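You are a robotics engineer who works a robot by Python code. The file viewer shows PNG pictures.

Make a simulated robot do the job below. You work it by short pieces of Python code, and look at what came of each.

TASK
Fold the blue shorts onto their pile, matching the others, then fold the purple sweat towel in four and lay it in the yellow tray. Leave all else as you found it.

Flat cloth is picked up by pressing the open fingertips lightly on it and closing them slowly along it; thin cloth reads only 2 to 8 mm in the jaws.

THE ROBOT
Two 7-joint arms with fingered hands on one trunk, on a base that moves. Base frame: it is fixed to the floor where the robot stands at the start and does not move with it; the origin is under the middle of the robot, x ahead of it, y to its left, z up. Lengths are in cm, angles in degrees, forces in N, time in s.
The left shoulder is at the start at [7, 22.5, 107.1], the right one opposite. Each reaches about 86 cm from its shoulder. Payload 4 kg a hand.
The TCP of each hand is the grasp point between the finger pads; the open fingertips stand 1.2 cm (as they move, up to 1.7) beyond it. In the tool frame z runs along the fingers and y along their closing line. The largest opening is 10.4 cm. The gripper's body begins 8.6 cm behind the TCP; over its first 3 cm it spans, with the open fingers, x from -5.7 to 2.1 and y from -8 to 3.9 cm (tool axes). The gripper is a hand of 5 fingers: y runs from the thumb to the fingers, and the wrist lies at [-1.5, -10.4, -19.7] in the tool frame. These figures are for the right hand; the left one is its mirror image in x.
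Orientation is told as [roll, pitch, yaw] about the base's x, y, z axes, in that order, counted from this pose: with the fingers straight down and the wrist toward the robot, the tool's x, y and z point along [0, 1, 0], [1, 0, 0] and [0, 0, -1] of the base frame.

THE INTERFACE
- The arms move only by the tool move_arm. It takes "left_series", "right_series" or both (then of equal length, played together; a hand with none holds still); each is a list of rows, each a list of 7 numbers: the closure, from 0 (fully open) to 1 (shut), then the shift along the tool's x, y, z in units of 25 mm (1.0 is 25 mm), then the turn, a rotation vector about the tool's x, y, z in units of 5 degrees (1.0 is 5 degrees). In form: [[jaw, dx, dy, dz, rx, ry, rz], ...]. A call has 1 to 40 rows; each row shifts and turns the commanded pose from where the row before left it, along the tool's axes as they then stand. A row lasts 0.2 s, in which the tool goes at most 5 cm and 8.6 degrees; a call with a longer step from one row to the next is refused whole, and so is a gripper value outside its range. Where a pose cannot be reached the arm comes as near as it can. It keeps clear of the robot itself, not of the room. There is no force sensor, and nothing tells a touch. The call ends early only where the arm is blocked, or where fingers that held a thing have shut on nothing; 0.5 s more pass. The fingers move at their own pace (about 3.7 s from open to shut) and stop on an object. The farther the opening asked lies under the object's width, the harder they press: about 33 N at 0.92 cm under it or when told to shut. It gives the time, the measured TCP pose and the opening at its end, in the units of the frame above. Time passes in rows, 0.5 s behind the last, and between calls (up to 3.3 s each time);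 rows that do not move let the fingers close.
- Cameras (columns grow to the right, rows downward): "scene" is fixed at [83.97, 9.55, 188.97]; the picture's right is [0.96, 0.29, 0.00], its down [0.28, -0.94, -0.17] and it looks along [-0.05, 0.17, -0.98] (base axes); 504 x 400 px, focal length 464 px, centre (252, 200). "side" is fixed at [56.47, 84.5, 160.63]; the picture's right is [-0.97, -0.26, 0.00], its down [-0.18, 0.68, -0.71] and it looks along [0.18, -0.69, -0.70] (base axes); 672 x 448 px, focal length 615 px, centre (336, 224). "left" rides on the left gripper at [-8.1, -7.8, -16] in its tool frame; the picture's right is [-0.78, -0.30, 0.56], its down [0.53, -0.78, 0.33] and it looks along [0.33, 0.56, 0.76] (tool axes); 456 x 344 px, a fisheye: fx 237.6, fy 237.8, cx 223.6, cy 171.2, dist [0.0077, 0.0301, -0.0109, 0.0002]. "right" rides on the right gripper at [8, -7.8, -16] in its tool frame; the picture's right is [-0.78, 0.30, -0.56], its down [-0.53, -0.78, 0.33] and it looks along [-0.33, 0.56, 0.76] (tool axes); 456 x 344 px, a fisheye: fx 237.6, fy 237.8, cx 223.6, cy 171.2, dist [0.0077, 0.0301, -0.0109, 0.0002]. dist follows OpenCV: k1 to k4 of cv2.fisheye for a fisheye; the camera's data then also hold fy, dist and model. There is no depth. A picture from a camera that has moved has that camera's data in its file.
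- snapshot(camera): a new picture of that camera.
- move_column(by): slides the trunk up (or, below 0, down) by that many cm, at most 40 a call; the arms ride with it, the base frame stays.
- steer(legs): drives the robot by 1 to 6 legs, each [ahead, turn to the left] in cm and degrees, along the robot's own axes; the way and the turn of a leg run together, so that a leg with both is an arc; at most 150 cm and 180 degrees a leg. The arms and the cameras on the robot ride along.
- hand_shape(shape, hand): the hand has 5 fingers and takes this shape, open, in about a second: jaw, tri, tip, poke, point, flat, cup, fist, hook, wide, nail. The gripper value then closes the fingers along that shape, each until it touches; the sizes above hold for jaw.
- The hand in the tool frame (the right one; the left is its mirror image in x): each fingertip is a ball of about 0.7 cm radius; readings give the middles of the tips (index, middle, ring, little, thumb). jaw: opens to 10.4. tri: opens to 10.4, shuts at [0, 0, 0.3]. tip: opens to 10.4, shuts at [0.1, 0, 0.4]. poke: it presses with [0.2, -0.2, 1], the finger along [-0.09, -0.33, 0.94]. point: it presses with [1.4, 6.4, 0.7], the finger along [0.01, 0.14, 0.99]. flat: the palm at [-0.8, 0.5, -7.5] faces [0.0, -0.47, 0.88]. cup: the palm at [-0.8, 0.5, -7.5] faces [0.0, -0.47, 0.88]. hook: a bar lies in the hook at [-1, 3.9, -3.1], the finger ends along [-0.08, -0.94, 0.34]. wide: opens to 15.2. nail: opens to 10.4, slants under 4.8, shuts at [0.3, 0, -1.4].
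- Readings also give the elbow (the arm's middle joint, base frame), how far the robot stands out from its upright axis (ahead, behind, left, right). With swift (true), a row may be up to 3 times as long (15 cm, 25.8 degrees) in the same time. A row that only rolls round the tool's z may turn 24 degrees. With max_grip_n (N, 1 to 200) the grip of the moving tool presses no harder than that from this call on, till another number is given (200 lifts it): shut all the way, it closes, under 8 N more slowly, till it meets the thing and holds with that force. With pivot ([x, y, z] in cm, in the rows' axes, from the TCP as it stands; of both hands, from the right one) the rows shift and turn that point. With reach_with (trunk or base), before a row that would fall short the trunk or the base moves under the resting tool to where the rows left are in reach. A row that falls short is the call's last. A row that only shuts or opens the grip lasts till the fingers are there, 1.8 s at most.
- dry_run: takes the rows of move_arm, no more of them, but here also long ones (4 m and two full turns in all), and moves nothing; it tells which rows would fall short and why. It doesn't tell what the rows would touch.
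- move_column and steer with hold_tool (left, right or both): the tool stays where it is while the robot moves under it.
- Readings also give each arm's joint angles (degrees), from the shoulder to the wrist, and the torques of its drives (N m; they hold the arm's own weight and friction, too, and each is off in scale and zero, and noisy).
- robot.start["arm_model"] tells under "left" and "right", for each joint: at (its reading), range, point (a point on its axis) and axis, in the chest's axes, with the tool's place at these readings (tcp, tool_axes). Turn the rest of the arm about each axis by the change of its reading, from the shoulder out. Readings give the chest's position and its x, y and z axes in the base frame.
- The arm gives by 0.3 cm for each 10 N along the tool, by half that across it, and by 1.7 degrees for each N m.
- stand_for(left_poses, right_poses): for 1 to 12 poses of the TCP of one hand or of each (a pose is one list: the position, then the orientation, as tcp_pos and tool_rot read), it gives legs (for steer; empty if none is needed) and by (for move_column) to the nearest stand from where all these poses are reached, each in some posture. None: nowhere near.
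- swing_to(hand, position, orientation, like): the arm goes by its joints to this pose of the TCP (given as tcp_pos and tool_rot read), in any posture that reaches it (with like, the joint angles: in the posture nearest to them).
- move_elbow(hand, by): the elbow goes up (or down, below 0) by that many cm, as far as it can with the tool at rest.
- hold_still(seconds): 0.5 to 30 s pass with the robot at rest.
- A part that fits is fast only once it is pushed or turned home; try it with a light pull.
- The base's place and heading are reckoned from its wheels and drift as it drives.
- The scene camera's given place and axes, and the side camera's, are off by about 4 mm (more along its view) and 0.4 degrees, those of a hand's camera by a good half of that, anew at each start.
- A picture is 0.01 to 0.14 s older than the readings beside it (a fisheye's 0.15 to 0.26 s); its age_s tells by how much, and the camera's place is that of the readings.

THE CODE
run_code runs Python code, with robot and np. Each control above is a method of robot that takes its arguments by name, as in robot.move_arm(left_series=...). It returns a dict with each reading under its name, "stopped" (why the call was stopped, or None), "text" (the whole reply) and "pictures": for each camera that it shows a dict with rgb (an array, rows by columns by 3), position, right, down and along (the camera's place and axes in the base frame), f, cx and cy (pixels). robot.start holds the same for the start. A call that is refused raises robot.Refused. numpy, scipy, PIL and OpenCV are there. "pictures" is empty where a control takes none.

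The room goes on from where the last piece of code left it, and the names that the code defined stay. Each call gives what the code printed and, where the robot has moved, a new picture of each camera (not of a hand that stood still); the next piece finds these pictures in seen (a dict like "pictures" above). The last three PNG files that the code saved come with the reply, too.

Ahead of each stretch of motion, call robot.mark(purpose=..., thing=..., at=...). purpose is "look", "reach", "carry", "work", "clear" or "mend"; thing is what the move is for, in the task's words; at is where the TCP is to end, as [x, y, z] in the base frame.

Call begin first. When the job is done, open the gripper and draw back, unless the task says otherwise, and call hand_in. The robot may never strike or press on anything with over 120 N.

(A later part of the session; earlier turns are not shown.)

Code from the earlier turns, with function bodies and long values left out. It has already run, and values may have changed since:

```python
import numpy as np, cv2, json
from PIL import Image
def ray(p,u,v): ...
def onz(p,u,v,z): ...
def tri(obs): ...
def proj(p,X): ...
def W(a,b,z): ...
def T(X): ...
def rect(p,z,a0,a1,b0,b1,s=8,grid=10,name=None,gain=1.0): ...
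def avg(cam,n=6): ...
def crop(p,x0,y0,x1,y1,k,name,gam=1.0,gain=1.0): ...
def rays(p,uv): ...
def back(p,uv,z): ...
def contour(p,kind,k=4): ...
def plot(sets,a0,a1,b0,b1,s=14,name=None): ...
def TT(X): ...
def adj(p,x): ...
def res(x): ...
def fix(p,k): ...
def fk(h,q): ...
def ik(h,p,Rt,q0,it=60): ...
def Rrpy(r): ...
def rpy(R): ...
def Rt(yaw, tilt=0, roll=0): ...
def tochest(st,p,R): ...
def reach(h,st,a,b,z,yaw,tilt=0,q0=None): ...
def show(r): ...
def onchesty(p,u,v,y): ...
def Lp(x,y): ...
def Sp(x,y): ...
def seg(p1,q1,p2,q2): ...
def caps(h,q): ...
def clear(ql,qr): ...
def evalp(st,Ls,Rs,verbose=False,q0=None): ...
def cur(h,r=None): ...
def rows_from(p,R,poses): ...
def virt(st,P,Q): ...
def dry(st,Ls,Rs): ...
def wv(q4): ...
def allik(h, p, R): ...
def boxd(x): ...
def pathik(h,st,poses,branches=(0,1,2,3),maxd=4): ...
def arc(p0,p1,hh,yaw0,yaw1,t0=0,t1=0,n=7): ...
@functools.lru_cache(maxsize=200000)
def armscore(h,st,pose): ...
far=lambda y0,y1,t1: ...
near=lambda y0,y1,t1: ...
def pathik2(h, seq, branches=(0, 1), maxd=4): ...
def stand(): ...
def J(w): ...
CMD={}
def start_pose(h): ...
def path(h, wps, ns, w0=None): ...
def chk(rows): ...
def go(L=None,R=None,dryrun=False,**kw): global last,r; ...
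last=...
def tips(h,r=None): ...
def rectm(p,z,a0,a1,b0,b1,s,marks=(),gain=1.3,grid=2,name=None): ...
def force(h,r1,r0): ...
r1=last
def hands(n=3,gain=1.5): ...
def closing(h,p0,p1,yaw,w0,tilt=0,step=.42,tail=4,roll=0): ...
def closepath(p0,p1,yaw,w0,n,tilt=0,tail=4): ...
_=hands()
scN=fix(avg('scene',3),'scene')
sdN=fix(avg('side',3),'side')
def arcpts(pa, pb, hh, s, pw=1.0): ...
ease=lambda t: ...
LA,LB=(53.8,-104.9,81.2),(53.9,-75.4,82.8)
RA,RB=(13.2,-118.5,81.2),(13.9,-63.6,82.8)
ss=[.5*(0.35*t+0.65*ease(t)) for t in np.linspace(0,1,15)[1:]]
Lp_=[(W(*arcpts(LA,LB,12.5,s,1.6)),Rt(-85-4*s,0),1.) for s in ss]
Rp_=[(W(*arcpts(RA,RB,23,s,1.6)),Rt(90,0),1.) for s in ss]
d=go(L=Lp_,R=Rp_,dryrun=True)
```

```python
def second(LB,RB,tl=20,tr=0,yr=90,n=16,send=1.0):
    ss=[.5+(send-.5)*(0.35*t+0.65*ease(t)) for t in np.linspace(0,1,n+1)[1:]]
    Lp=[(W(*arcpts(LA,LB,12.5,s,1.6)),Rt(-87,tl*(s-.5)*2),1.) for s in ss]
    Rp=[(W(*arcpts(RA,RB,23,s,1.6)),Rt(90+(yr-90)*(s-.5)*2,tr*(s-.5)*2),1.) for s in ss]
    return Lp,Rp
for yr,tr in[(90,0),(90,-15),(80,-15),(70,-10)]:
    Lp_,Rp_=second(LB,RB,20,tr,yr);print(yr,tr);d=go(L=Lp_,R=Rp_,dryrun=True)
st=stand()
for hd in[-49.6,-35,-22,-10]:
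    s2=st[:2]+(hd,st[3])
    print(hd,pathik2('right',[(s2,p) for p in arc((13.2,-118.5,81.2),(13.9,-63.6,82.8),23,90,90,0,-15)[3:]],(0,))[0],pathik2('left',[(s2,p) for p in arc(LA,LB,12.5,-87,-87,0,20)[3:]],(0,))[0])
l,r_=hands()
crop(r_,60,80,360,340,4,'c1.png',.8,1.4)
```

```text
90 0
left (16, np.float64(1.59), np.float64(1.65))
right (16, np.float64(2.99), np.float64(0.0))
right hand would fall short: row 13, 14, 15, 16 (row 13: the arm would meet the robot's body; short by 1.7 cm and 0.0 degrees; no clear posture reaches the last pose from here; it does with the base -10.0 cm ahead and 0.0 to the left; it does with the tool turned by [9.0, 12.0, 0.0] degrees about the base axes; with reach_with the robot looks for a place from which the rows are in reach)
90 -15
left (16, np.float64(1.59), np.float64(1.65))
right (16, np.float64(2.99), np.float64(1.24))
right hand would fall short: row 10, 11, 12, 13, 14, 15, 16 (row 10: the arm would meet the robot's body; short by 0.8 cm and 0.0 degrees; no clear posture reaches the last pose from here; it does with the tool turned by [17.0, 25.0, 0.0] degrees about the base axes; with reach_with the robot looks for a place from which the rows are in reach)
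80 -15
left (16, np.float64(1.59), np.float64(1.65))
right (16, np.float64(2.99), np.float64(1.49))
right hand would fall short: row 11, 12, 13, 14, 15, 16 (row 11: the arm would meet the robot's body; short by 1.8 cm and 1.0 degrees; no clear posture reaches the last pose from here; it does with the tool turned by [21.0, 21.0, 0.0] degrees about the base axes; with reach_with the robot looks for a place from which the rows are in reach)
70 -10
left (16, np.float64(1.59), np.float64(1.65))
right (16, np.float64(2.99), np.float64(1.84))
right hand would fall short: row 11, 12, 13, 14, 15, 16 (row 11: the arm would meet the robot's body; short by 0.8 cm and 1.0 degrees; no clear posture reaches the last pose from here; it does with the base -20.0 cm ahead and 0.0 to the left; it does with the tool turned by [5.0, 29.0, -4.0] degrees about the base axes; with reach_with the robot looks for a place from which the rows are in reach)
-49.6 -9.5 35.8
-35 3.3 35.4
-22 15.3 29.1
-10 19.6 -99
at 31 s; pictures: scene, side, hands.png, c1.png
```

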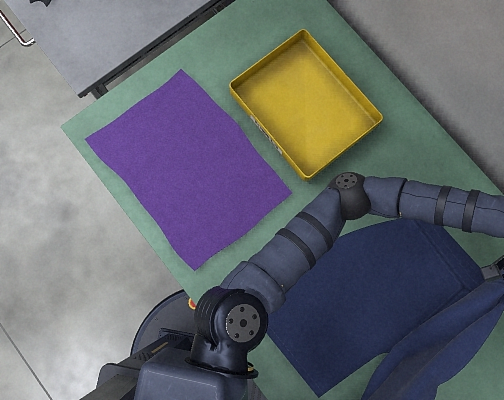

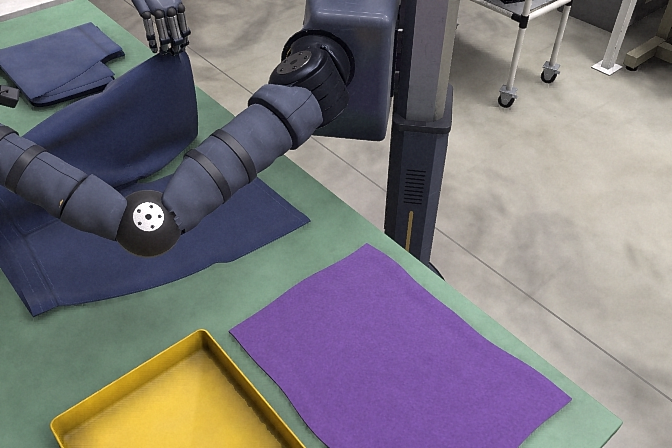

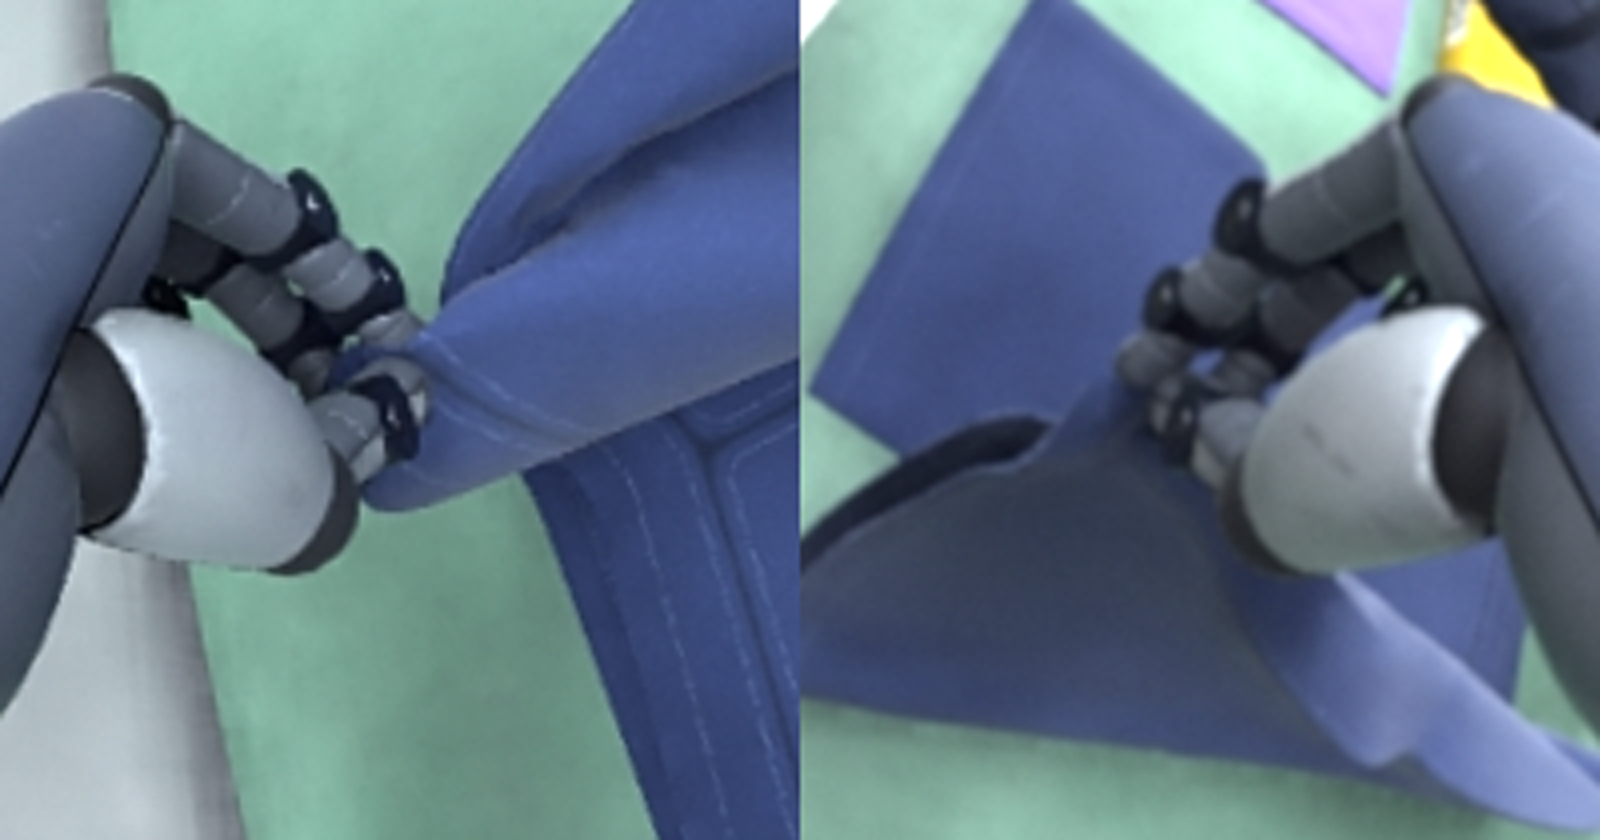

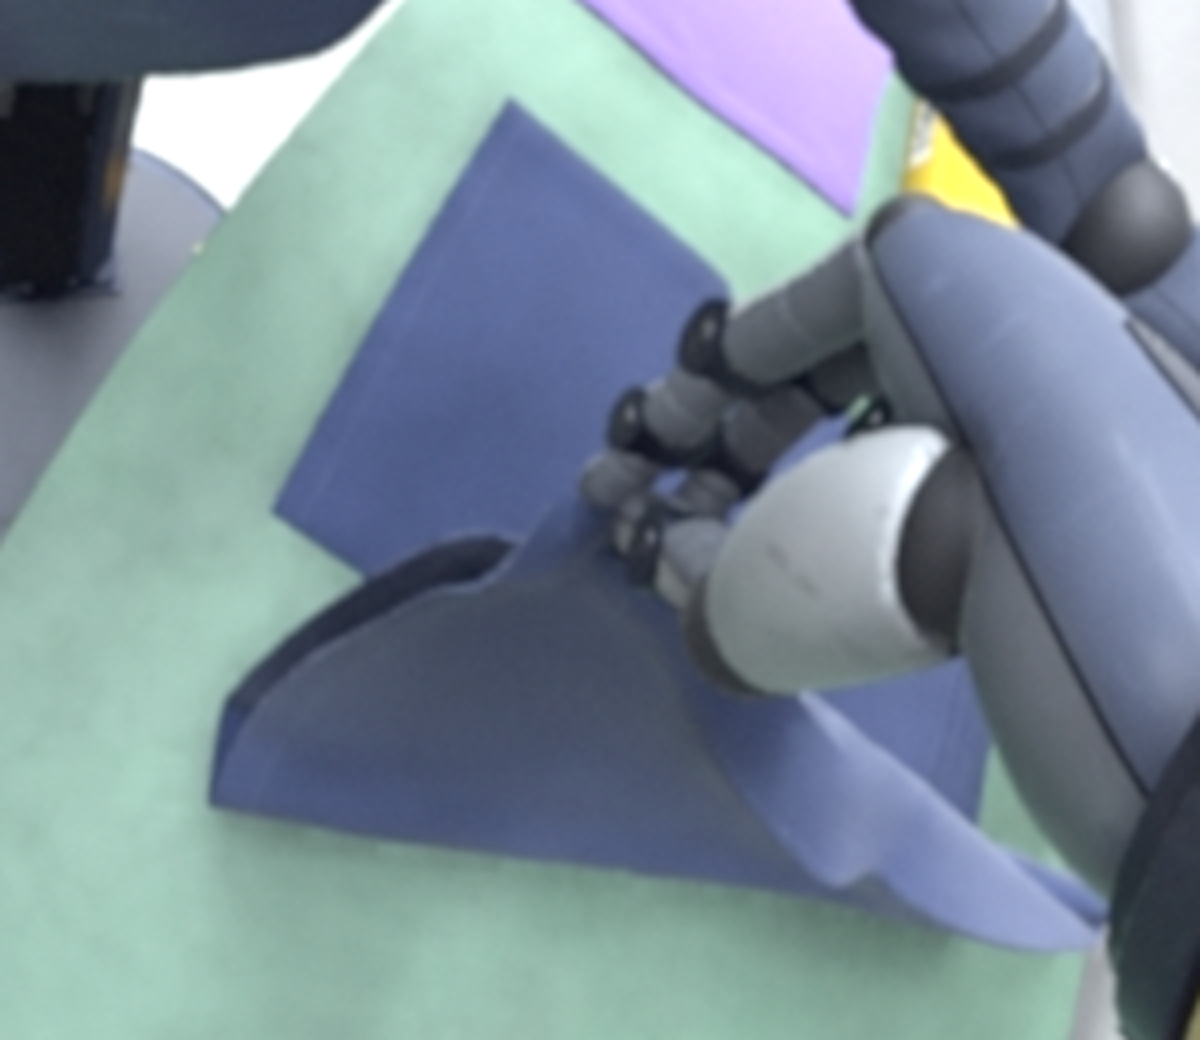

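```python
robot.mark(purpose='work',thing='blue shorts',at=list(cur('right')[0]))
last=r=robot.steer(legs=[[0,26]],hold_tool='both');CMD.clear()
show(r)
Lp_,Rp_=second(LB,RB,20,-10,90);d=go(L=Lp_,R=Rp_,dryrun=True)
Lp_,Rp_=second(LB,(13.9,-60,82.8),20,-10,90);d=go(L=Lp_,R=Rp_,dryrun=True)
```

```text
left T [ 54.04 -89.55  94.47] rot [  0.4  -0.1 -31.1] w 0.59 q [ 82.8  10.7 -44.5  40.2  74.4 -82.8 -41.5] elb [ 31.8  -60.47 104.5 ] tq [17.09  0.76  3.06  4.06  0.5   0.5   0.02]
right T [ 13.95 -90.75 104.87] rot [  0.1   0.3 145.8] w 0.35 q [117.2  45.4 -89.5 113.8 140.9 -73.1 -44.4] elb [  -6.2  -122.32  118.39] tq [14.97 -3.1  10.03 -2.48  0.84  0.46  0.02]
base [-15.2 -69.8] -22.9 chest [-15.3  -70.01 107.14] t 35.7 stopped None
left (16, np.float64(1.59), np.float64(1.65))
right (16, np.float64(2.99), np.float64(0.82))
every row is in reach
left (16, np.float64(1.59), np.float64(1.65))
right (16, np.float64(3.13), np.float64(0.82))
every row is in reach
at 36 s; pictures: scene, right, left, side
```

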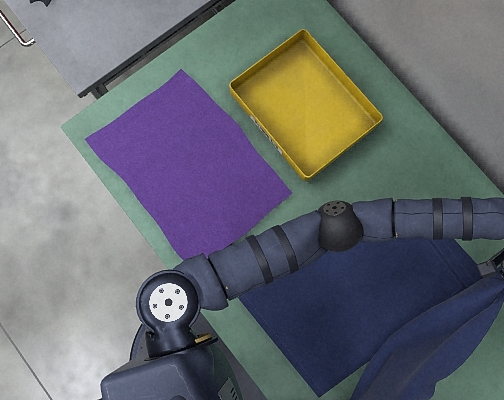

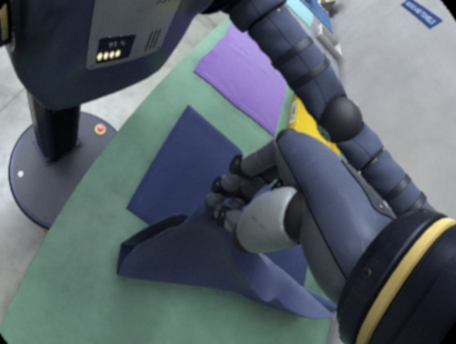

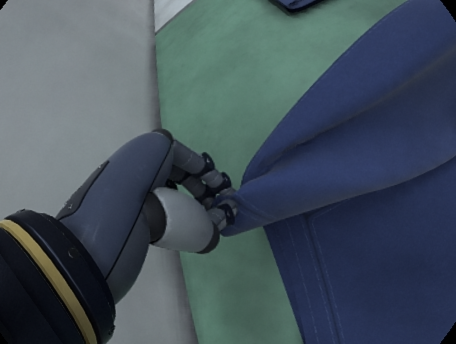

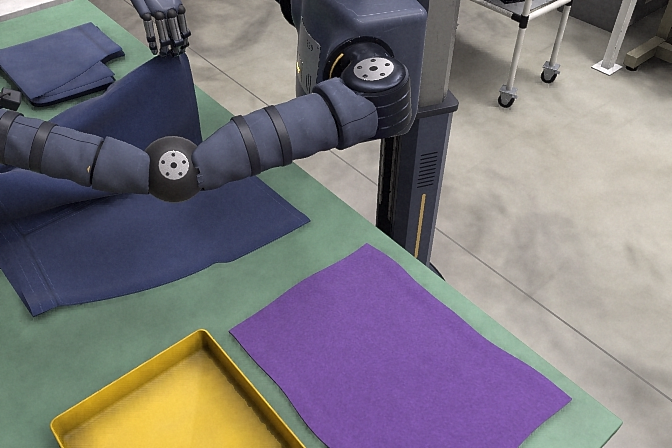

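```python
Lp_,Rp_=second((54.0,-74.3,82.8),(13.9,-62.6,82.8),20,-10,90,n=17,send=0.965)
print(T(Lp_[-1][0]),T(Rp_[-1][0]))
robot.mark(purpose='work',thing='blue shorts',at=list(Rp_[-1][0]))
go(L=Lp_,R=Rp_)
l,r_=hands()
scN=fix(avg('scene',3),'scene');sdN=fix(avg('side',3),'side')
i1=rect(scN,81,0,65,-105,-50,14,grid=5,gain=1.6);i2=rect(sdN,81,0,65,-105,-50,14,grid=5,gain=1.5)
Image.fromarray(np.hstack([i1,i2])).save('c1.png')
```

```text
[ 54.   -74.57  84.14] [ 13.89 -63.1   85.28]
left (17, np.float64(1.45), np.float64(1.45))
right (17, np.float64(2.68), np.float64(0.72))
left err [-0.01  0.05 -0.02]
right err [-0.04  0.08  0.04]
left T [ 53.99 -74.53  84.12] rot [ -0.1 -18.6 -31.8] w 0.55 q [ 51.9  34.7 -26.9  66.9  90.3 -74.9 -55.7] elb [ 28.07 -44.42  91.5 ] tq [14.3   3.52  4.03  3.71  0.98  0.49 -0.04]
right T [ 13.86 -63.02  85.32] rot [ -0.1   9.  145.3] w 0.35 q [ 107.5   -8.  -102.9  109.2  102.   -42.3    0. ] elb [ 13.41 -99.55 116.5 ] tq [14.46  3.02 10.94 -0.64  0.27  0.62  0.14]
base [-15.2 -69.8] -22.9 chest [-15.29 -69.99 107.18] t 39.7 stopped None
["left joints allow a turn about the tool's z of: [50.0, -210.0]", "right joints allow a turn about the tool's z of: [40.0, -60.0]"]
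at 40 s; pictures: scene, right, left, side, hands.png, c1.png
```

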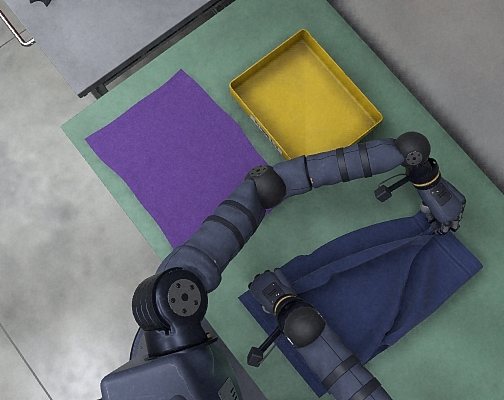

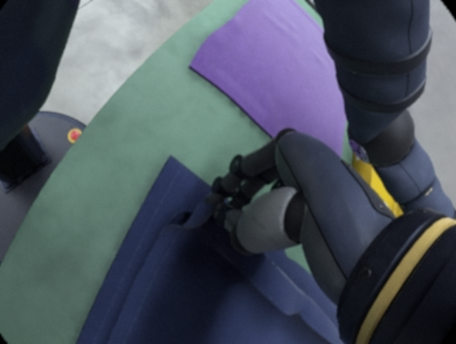

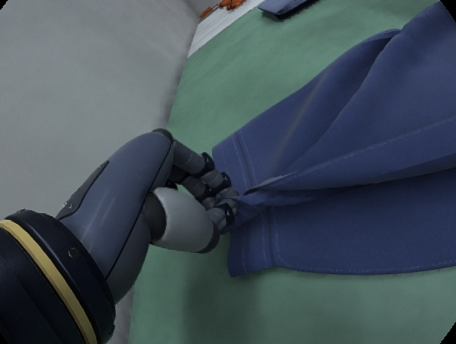

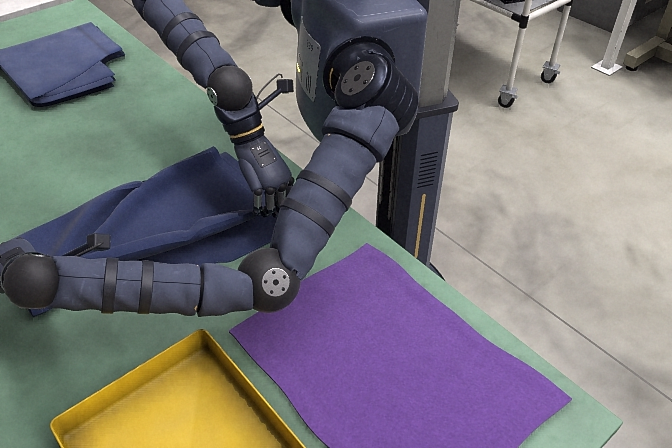

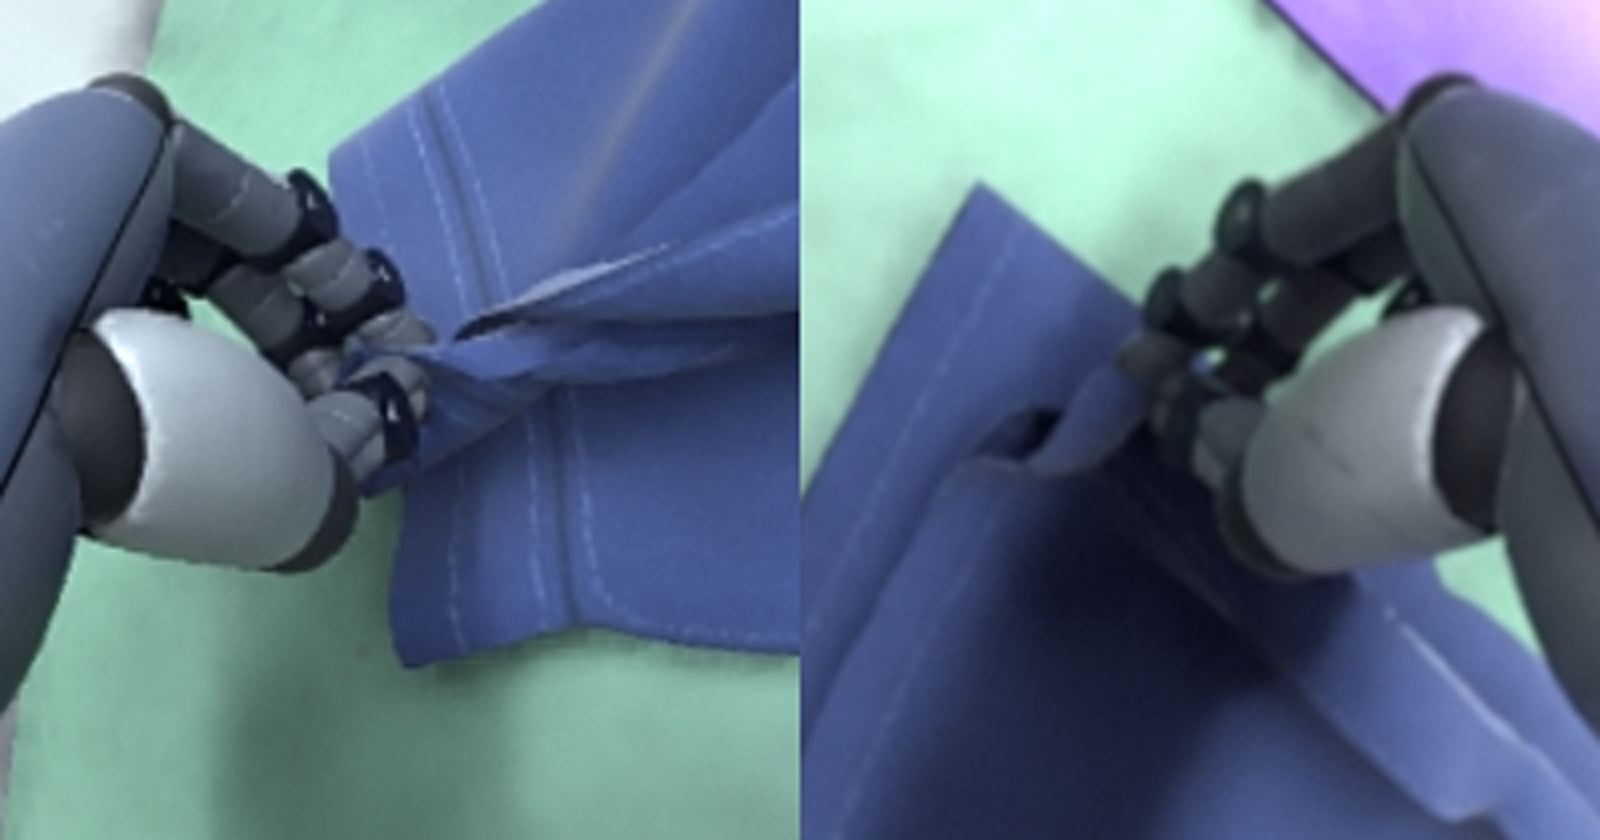

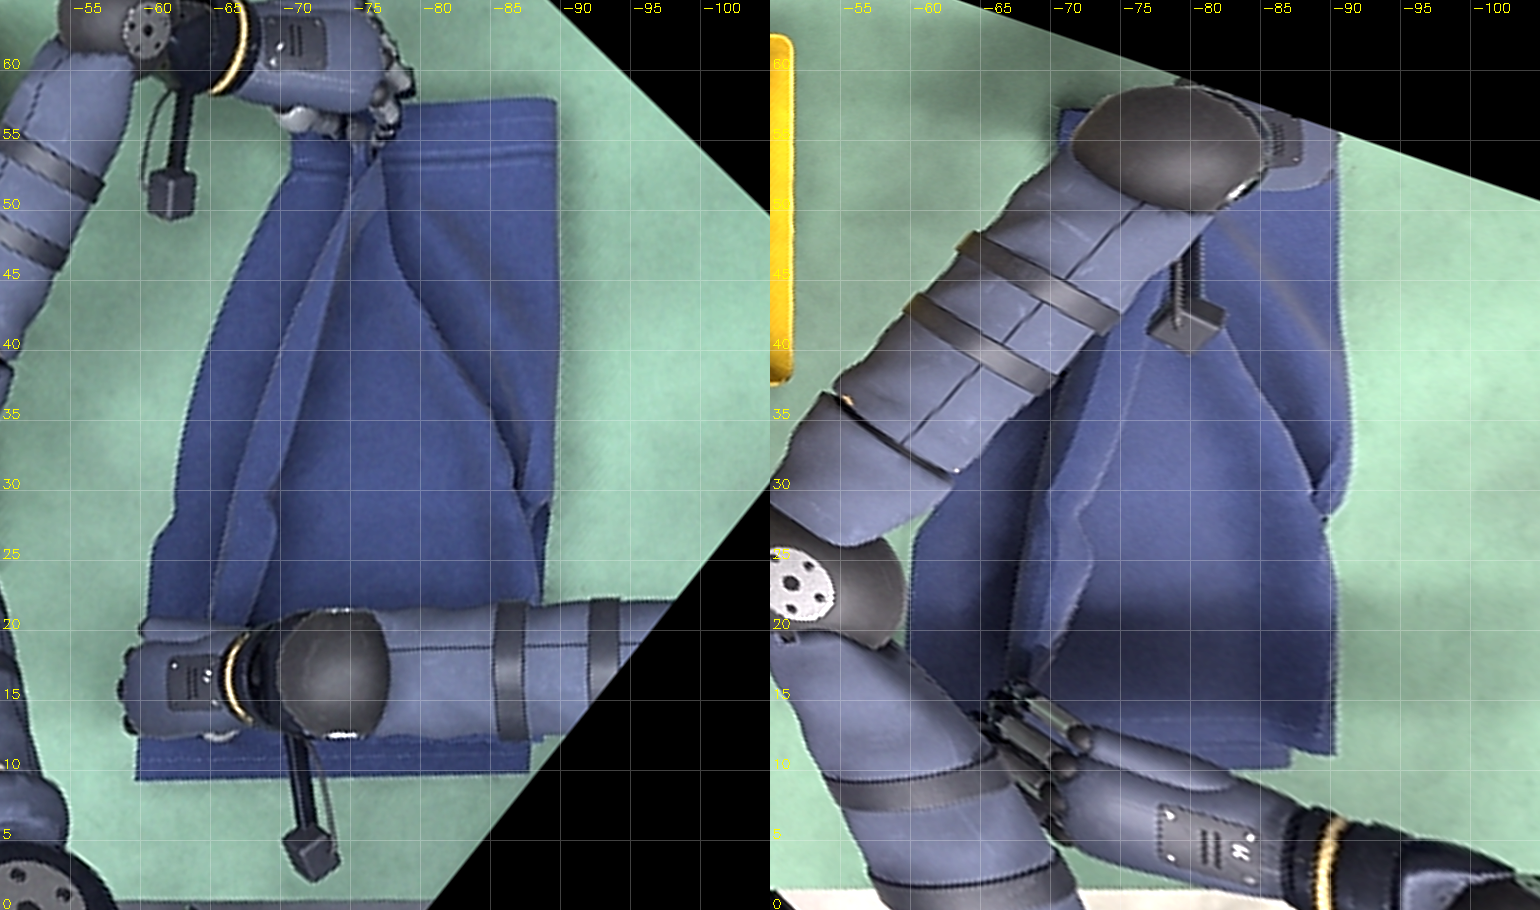

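```python
Lp_=path('left',[(53.1,-74.1,83.0,-87,19,0)],[5])
Rp_=path('right',[(11.9,-62.2,83.0,90,-10,0)],[5])
Lp_+=[(W(53.1,-74.1+.3*k,83.0+.1*k),Rt(-87,19),J(3.6)) for k in range(1,7)]
Rp_+=[(W(11.9,-62.2+.3*k,83.0+.1*k),Rt(90,-10),J(3.6)) for k in range(1,7)]
d=go(L=Lp_,R=Rp_,dryrun=True)
robot.mark(purpose='work',thing='blue shorts',at=list(Rp_[-1][0]))
if 'every row' in d['text']: go(L=Lp_,R=Rp_)
l,r_=hands()
def both(z,a0,a1,b0,b1,s,name='c1.png',g=1.5):
    global scN,sdN
    scN=fix(avg('scene',3),'scene');sdN=fix(avg('side',3),'side')
    i1=rect(scN,z,a0,a1,b0,b1,s,grid=5,gain=g*1.07);i2=rect(sdN,z,a0,a1,b0,b1,s,grid=5,gain=g)
    Image.fromarray(np.hstack([i1,i2])).save(name)
both(81,0,65,-105,-50,14)
```

```text
left (11, np.float64(0.32), np.float64(0.08))
right (11, np.float64(0.63), np.float64(0.14))
every row is in reach
left (11, np.float64(0.32), np.float64(0.08))
right (11, np.float64(0.63), np.float64(0.14))
left err [ 0.08  0.02 -0.02]
right err [-0.03  0.03  0.05]
left T [ 53.18 -72.28  83.58] rot [  0.2 -18.9 -31.9] w 3.7 q [ 48.6  37.8 -25.1  70.5  92.  -75.  -56.1] elb [ 27.01 -42.36  90.8 ] tq [13.38  3.92  4.08  3.93  1.09  0.38 -0.01]
right T [ 11.87 -60.37  83.65] rot [ -0.1   9.8 145.3] w 3.48 q [ 90.3 -11.2 -94.  108.7  85.2 -59.1   7.8] elb [ 15.   -98.33 107.  ] tq [13.42 -0.48 10.97  0.32  0.1   0.57 -0.03]
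base [-15.2 -69.8] -22.9 chest [-15.3  -69.98 107.04] t 42.4 stopped None
["left joints allow a turn about the tool's z of: [60.0, -230.0]", "right joints allow a turn about the tool's z of: [40.0, -50.0]"]
at 42 s; pictures: scene, right, left, side, hands.png, c1.png
```

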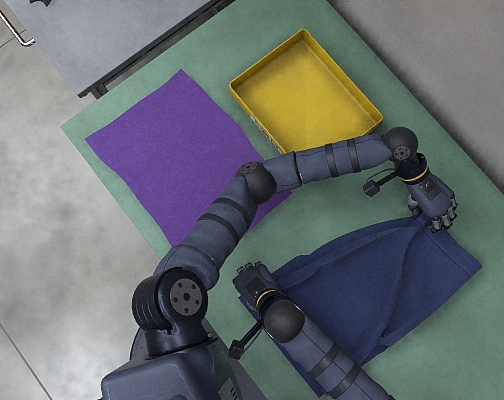

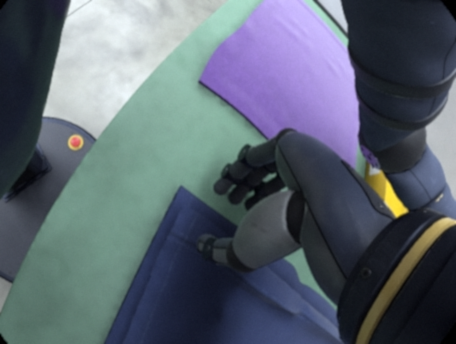

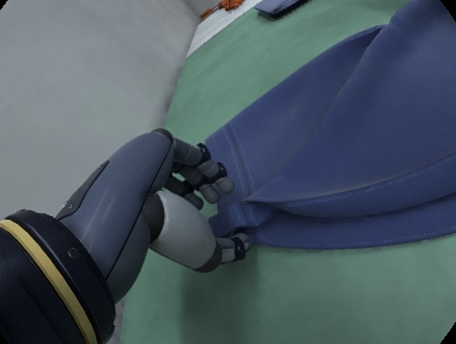

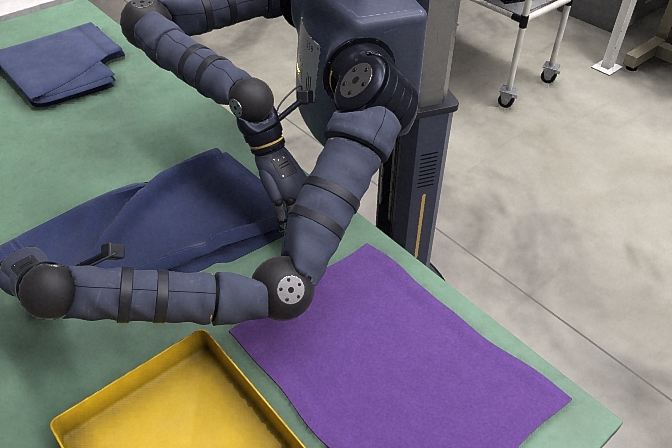

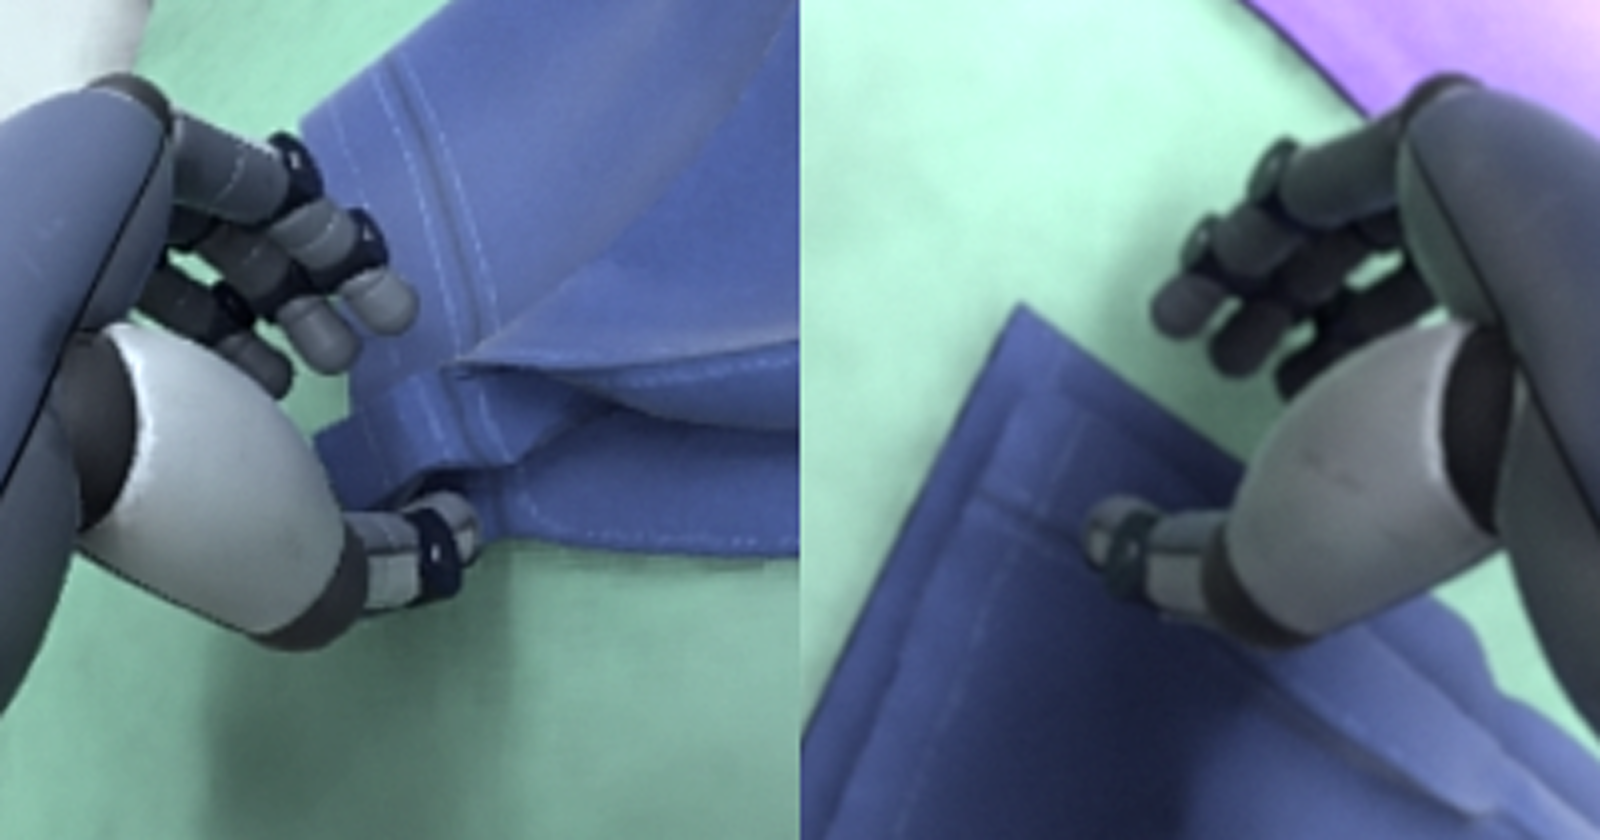

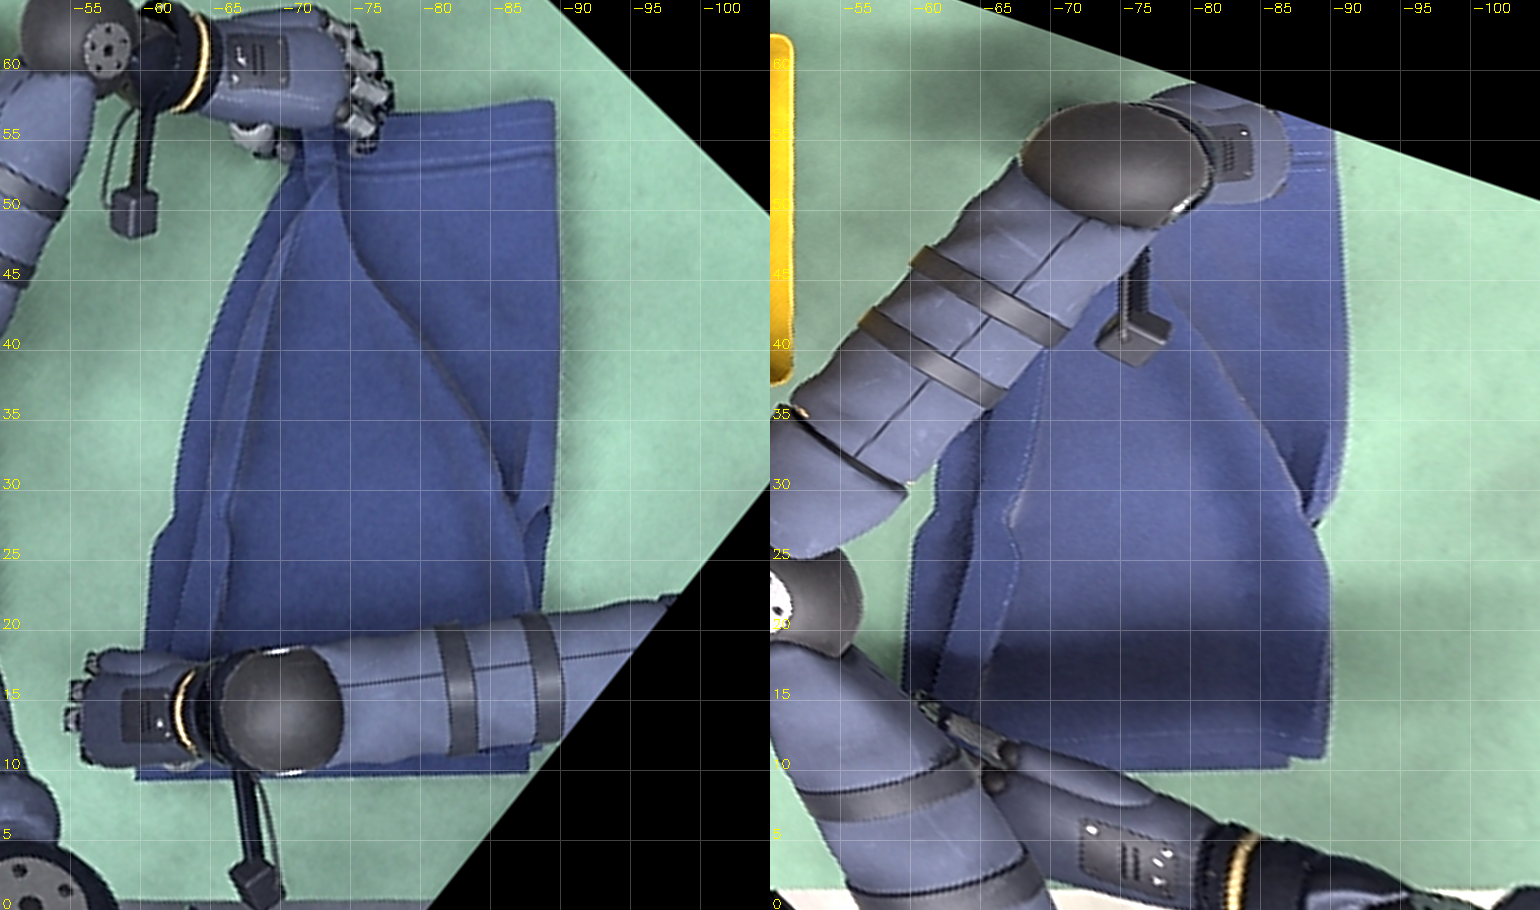

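```python
print(Rt(-55.2,0,10)[:,2])   # roll>0: tool z leans to?
def wp(h,a,b,z,tilt,toe=15,roll=7,yaw0=0):
    s=1 if h=='right' else -1
    return (a,b,z,yaw0+s*toe,tilt,s*roll)
for hd in[-23,-12,-3,5]:
    st=(-15.3,-70,hd,107.1)
    L=[wp('left',55,-74,z,t) for z,t in[(90,-4),(81.3,-4),(81.3,-12)]]+[wp('left',50,-74,95,0),wp('left',42,-74,110,0)]
    R_=[wp('right',55,-87,z,t) for z,t in[(90,-4),(81.3,-4),(81.3,-12)]]+[wp('right',50,-87,95,0),wp('right',42,-87,110,0)]
    l=pathik('left',st,L,(0,));r_=pathik('right',st,R_,(0,))
    print(hd,l[0],r_[0],[clear(x,y) for x,y in zip(l[1],r_[1])] if l[1] and r_[1] else None)
st=(-15.3,-70,-3,107.1)
d=dry(st,[wp('left',52,-72,93,0),wp('left',55,-74,88,-4),wp('left',55,-74,81.3,-4),wp('left',55,-74,81.3,-12)],[(14,-75,95,70),wp('right',45,-90,95,0),wp('right',55,-87,81.3,-4),wp('right',55,-87,81.3,-12)]);print(d['text'])
```

```text
[ 0.    0.17 -0.98]
-23 36.2 -99 None
-12 41.3 6.1 [(np.float64(-0.2), np.float64(7.5)), (np.float64(-0.2), np.float64(7.4)), (np.float64(-1.5), np.float64(6.0)), (np.float64(0.4), np.float64(8.9)), (np.float64(0.4), np.float64(9.0))]
-3 24.9 35.2 [(np.float64(-0.2), np.float64(7.6)), (np.float64(-0.2), np.float64(7.5)), (np.float64(-1.5), np.float64(6.6)), (np.float64(0.4), np.float64(8.2)), (np.float64(0.4), np.float64(7.8))]
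5 -99 40.4 None
every row is in reach
left fingertips at the last pose, as now bent (base frame): [[139.0, 17.2, 80.5], [138.4, 18.8, 80.3], [137.9, 20.5, 80.4], [137.7, 22.0, 81.4], [134.1, 16.1, 81.6]]
right fingertips at the last pose, as now bent (base frame): [[145.1, 8.5, 80.5], [146.3, 7.4, 80.3], [147.7, 6.3, 80.5], [149.3, 5.7, 81.4], [142.3, 4.3, 81.6]]
at 42 s; pictures: scene, side
```

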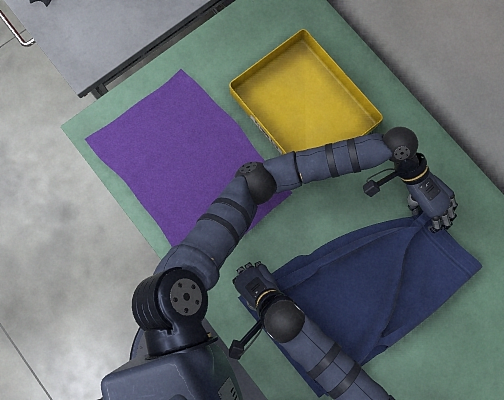

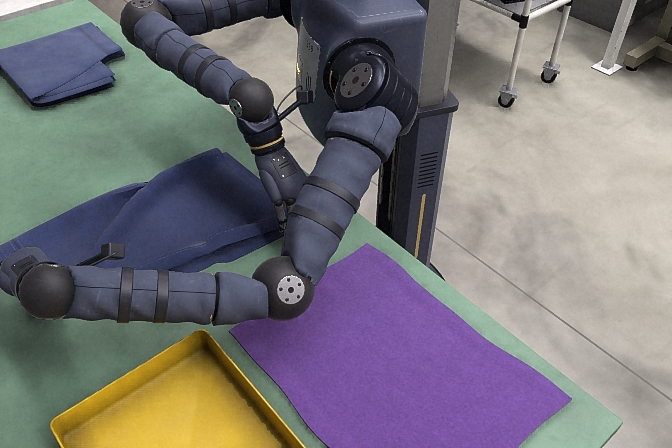

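```python
def wq(h,a,b,z,tilt,w,toe=18,roll=10,yaw0=0):
    p=wp(h,a,b,z,tilt,toe,roll,yaw0);return p[:5]+(w,p[5])
Lp_=path('left',[(53.2,-71.6,88,-82,12,4.5),wq('left',53,-71,94,0,6)],[4,11])
Rp_=path('right',[(13,-61,88.5,88,-6,4.5),(24,-76,95,60,0,6),wq('right',42,-90,95,0,6)],[4,5,6])
d=go(L=Lp_,R=Rp_,dryrun=True)
if 'every row' in d['text']:
    robot.mark(purpose='reach',thing='blue shorts',at=list(W(55,-87,82)))
    go(L=Lp_,R=Rp_)
    last=r=robot.steer(legs=[[0,18]],hold_tool='both');CMD.clear();show(r)
    l=avg('left',3);r_=avg('right',3)
    both(81,0,65,-105,-50,14)
    Image.fromarray(np.hstack([rect(l,81,20,65,-100,-55,17,grid=5,gain=1.7),rect(r_,81,20,65,-100,-55,17,grid=5,gain=1.4)])).save('c2.png')
```

```text
left (15, np.float64(1.26), np.float64(5.88))
right (15, np.float64(4.9), np.float64(7.19))
every row is in reach
left (15, np.float64(1.26), np.float64(5.88))
right (15, np.float64(4.9), np.float64(7.19))
left err [ 0.06 -0.    0.06]
right err [ 0.02 -0.03  0.02]
left T [ 53.06 -71.    94.06] rot [-10.1  -0.1  37. ] w 5.94 q [ 61.4  41.6 -35.1  94.4  51.1 -89.2  38.7] elb [ 29.41 -41.79  96.4 ] tq [13.09  2.46  4.9   2.69 -0.3   0.58 -0.1 ]
right T [ 42.02 -90.03  95.02] rot [ 9.9 -0.1 73.1] w 6.05 q [ 94.1  20.  -83.7  79.1  88.3 -60.2  22.6] elb [   7.63 -114.53  109.6 ] tq [21.98  0.49 10.94  0.51 -0.02  0.77  0.08]
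base [-15.21 -69.81] -22.9 chest [-15.32 -69.99 107.17] t 46.1 stopped None
["left joints allow a turn about the tool's z of: [120.0, -130.0]", "right joints allow a turn about the tool's z of: [120.0, -70.0]"]
left T [ 53.01 -71.69  94.06] rot [-10.    0.2  36.7] w 5.94 q [ 72.1  15.  -45.9  74.1  47.8 -83.6  31.7] elb [ 25.46 -44.17  98.6 ] tq [15.87 -0.15  4.2   3.19 -0.3   0.59  0.  ]
right T [ 41.82 -90.54  95.07] rot [ 9.9  0.1 72.8] w 6.05 q [ 95.6  48.5 -85.3  98.6  84.8 -61.5  32.7] elb [  10.26 -118.67  109.7 ] tq [17.88 -1.05 11.61 -0.46 -0.05  0.6  -0.04]
base [-15.33 -70.11] -5.6 chest [-15.31 -70.01 107.22] t 49.5 stopped None
at 50 s; pictures: scene, right, left, side, c1.png, c2.png
```

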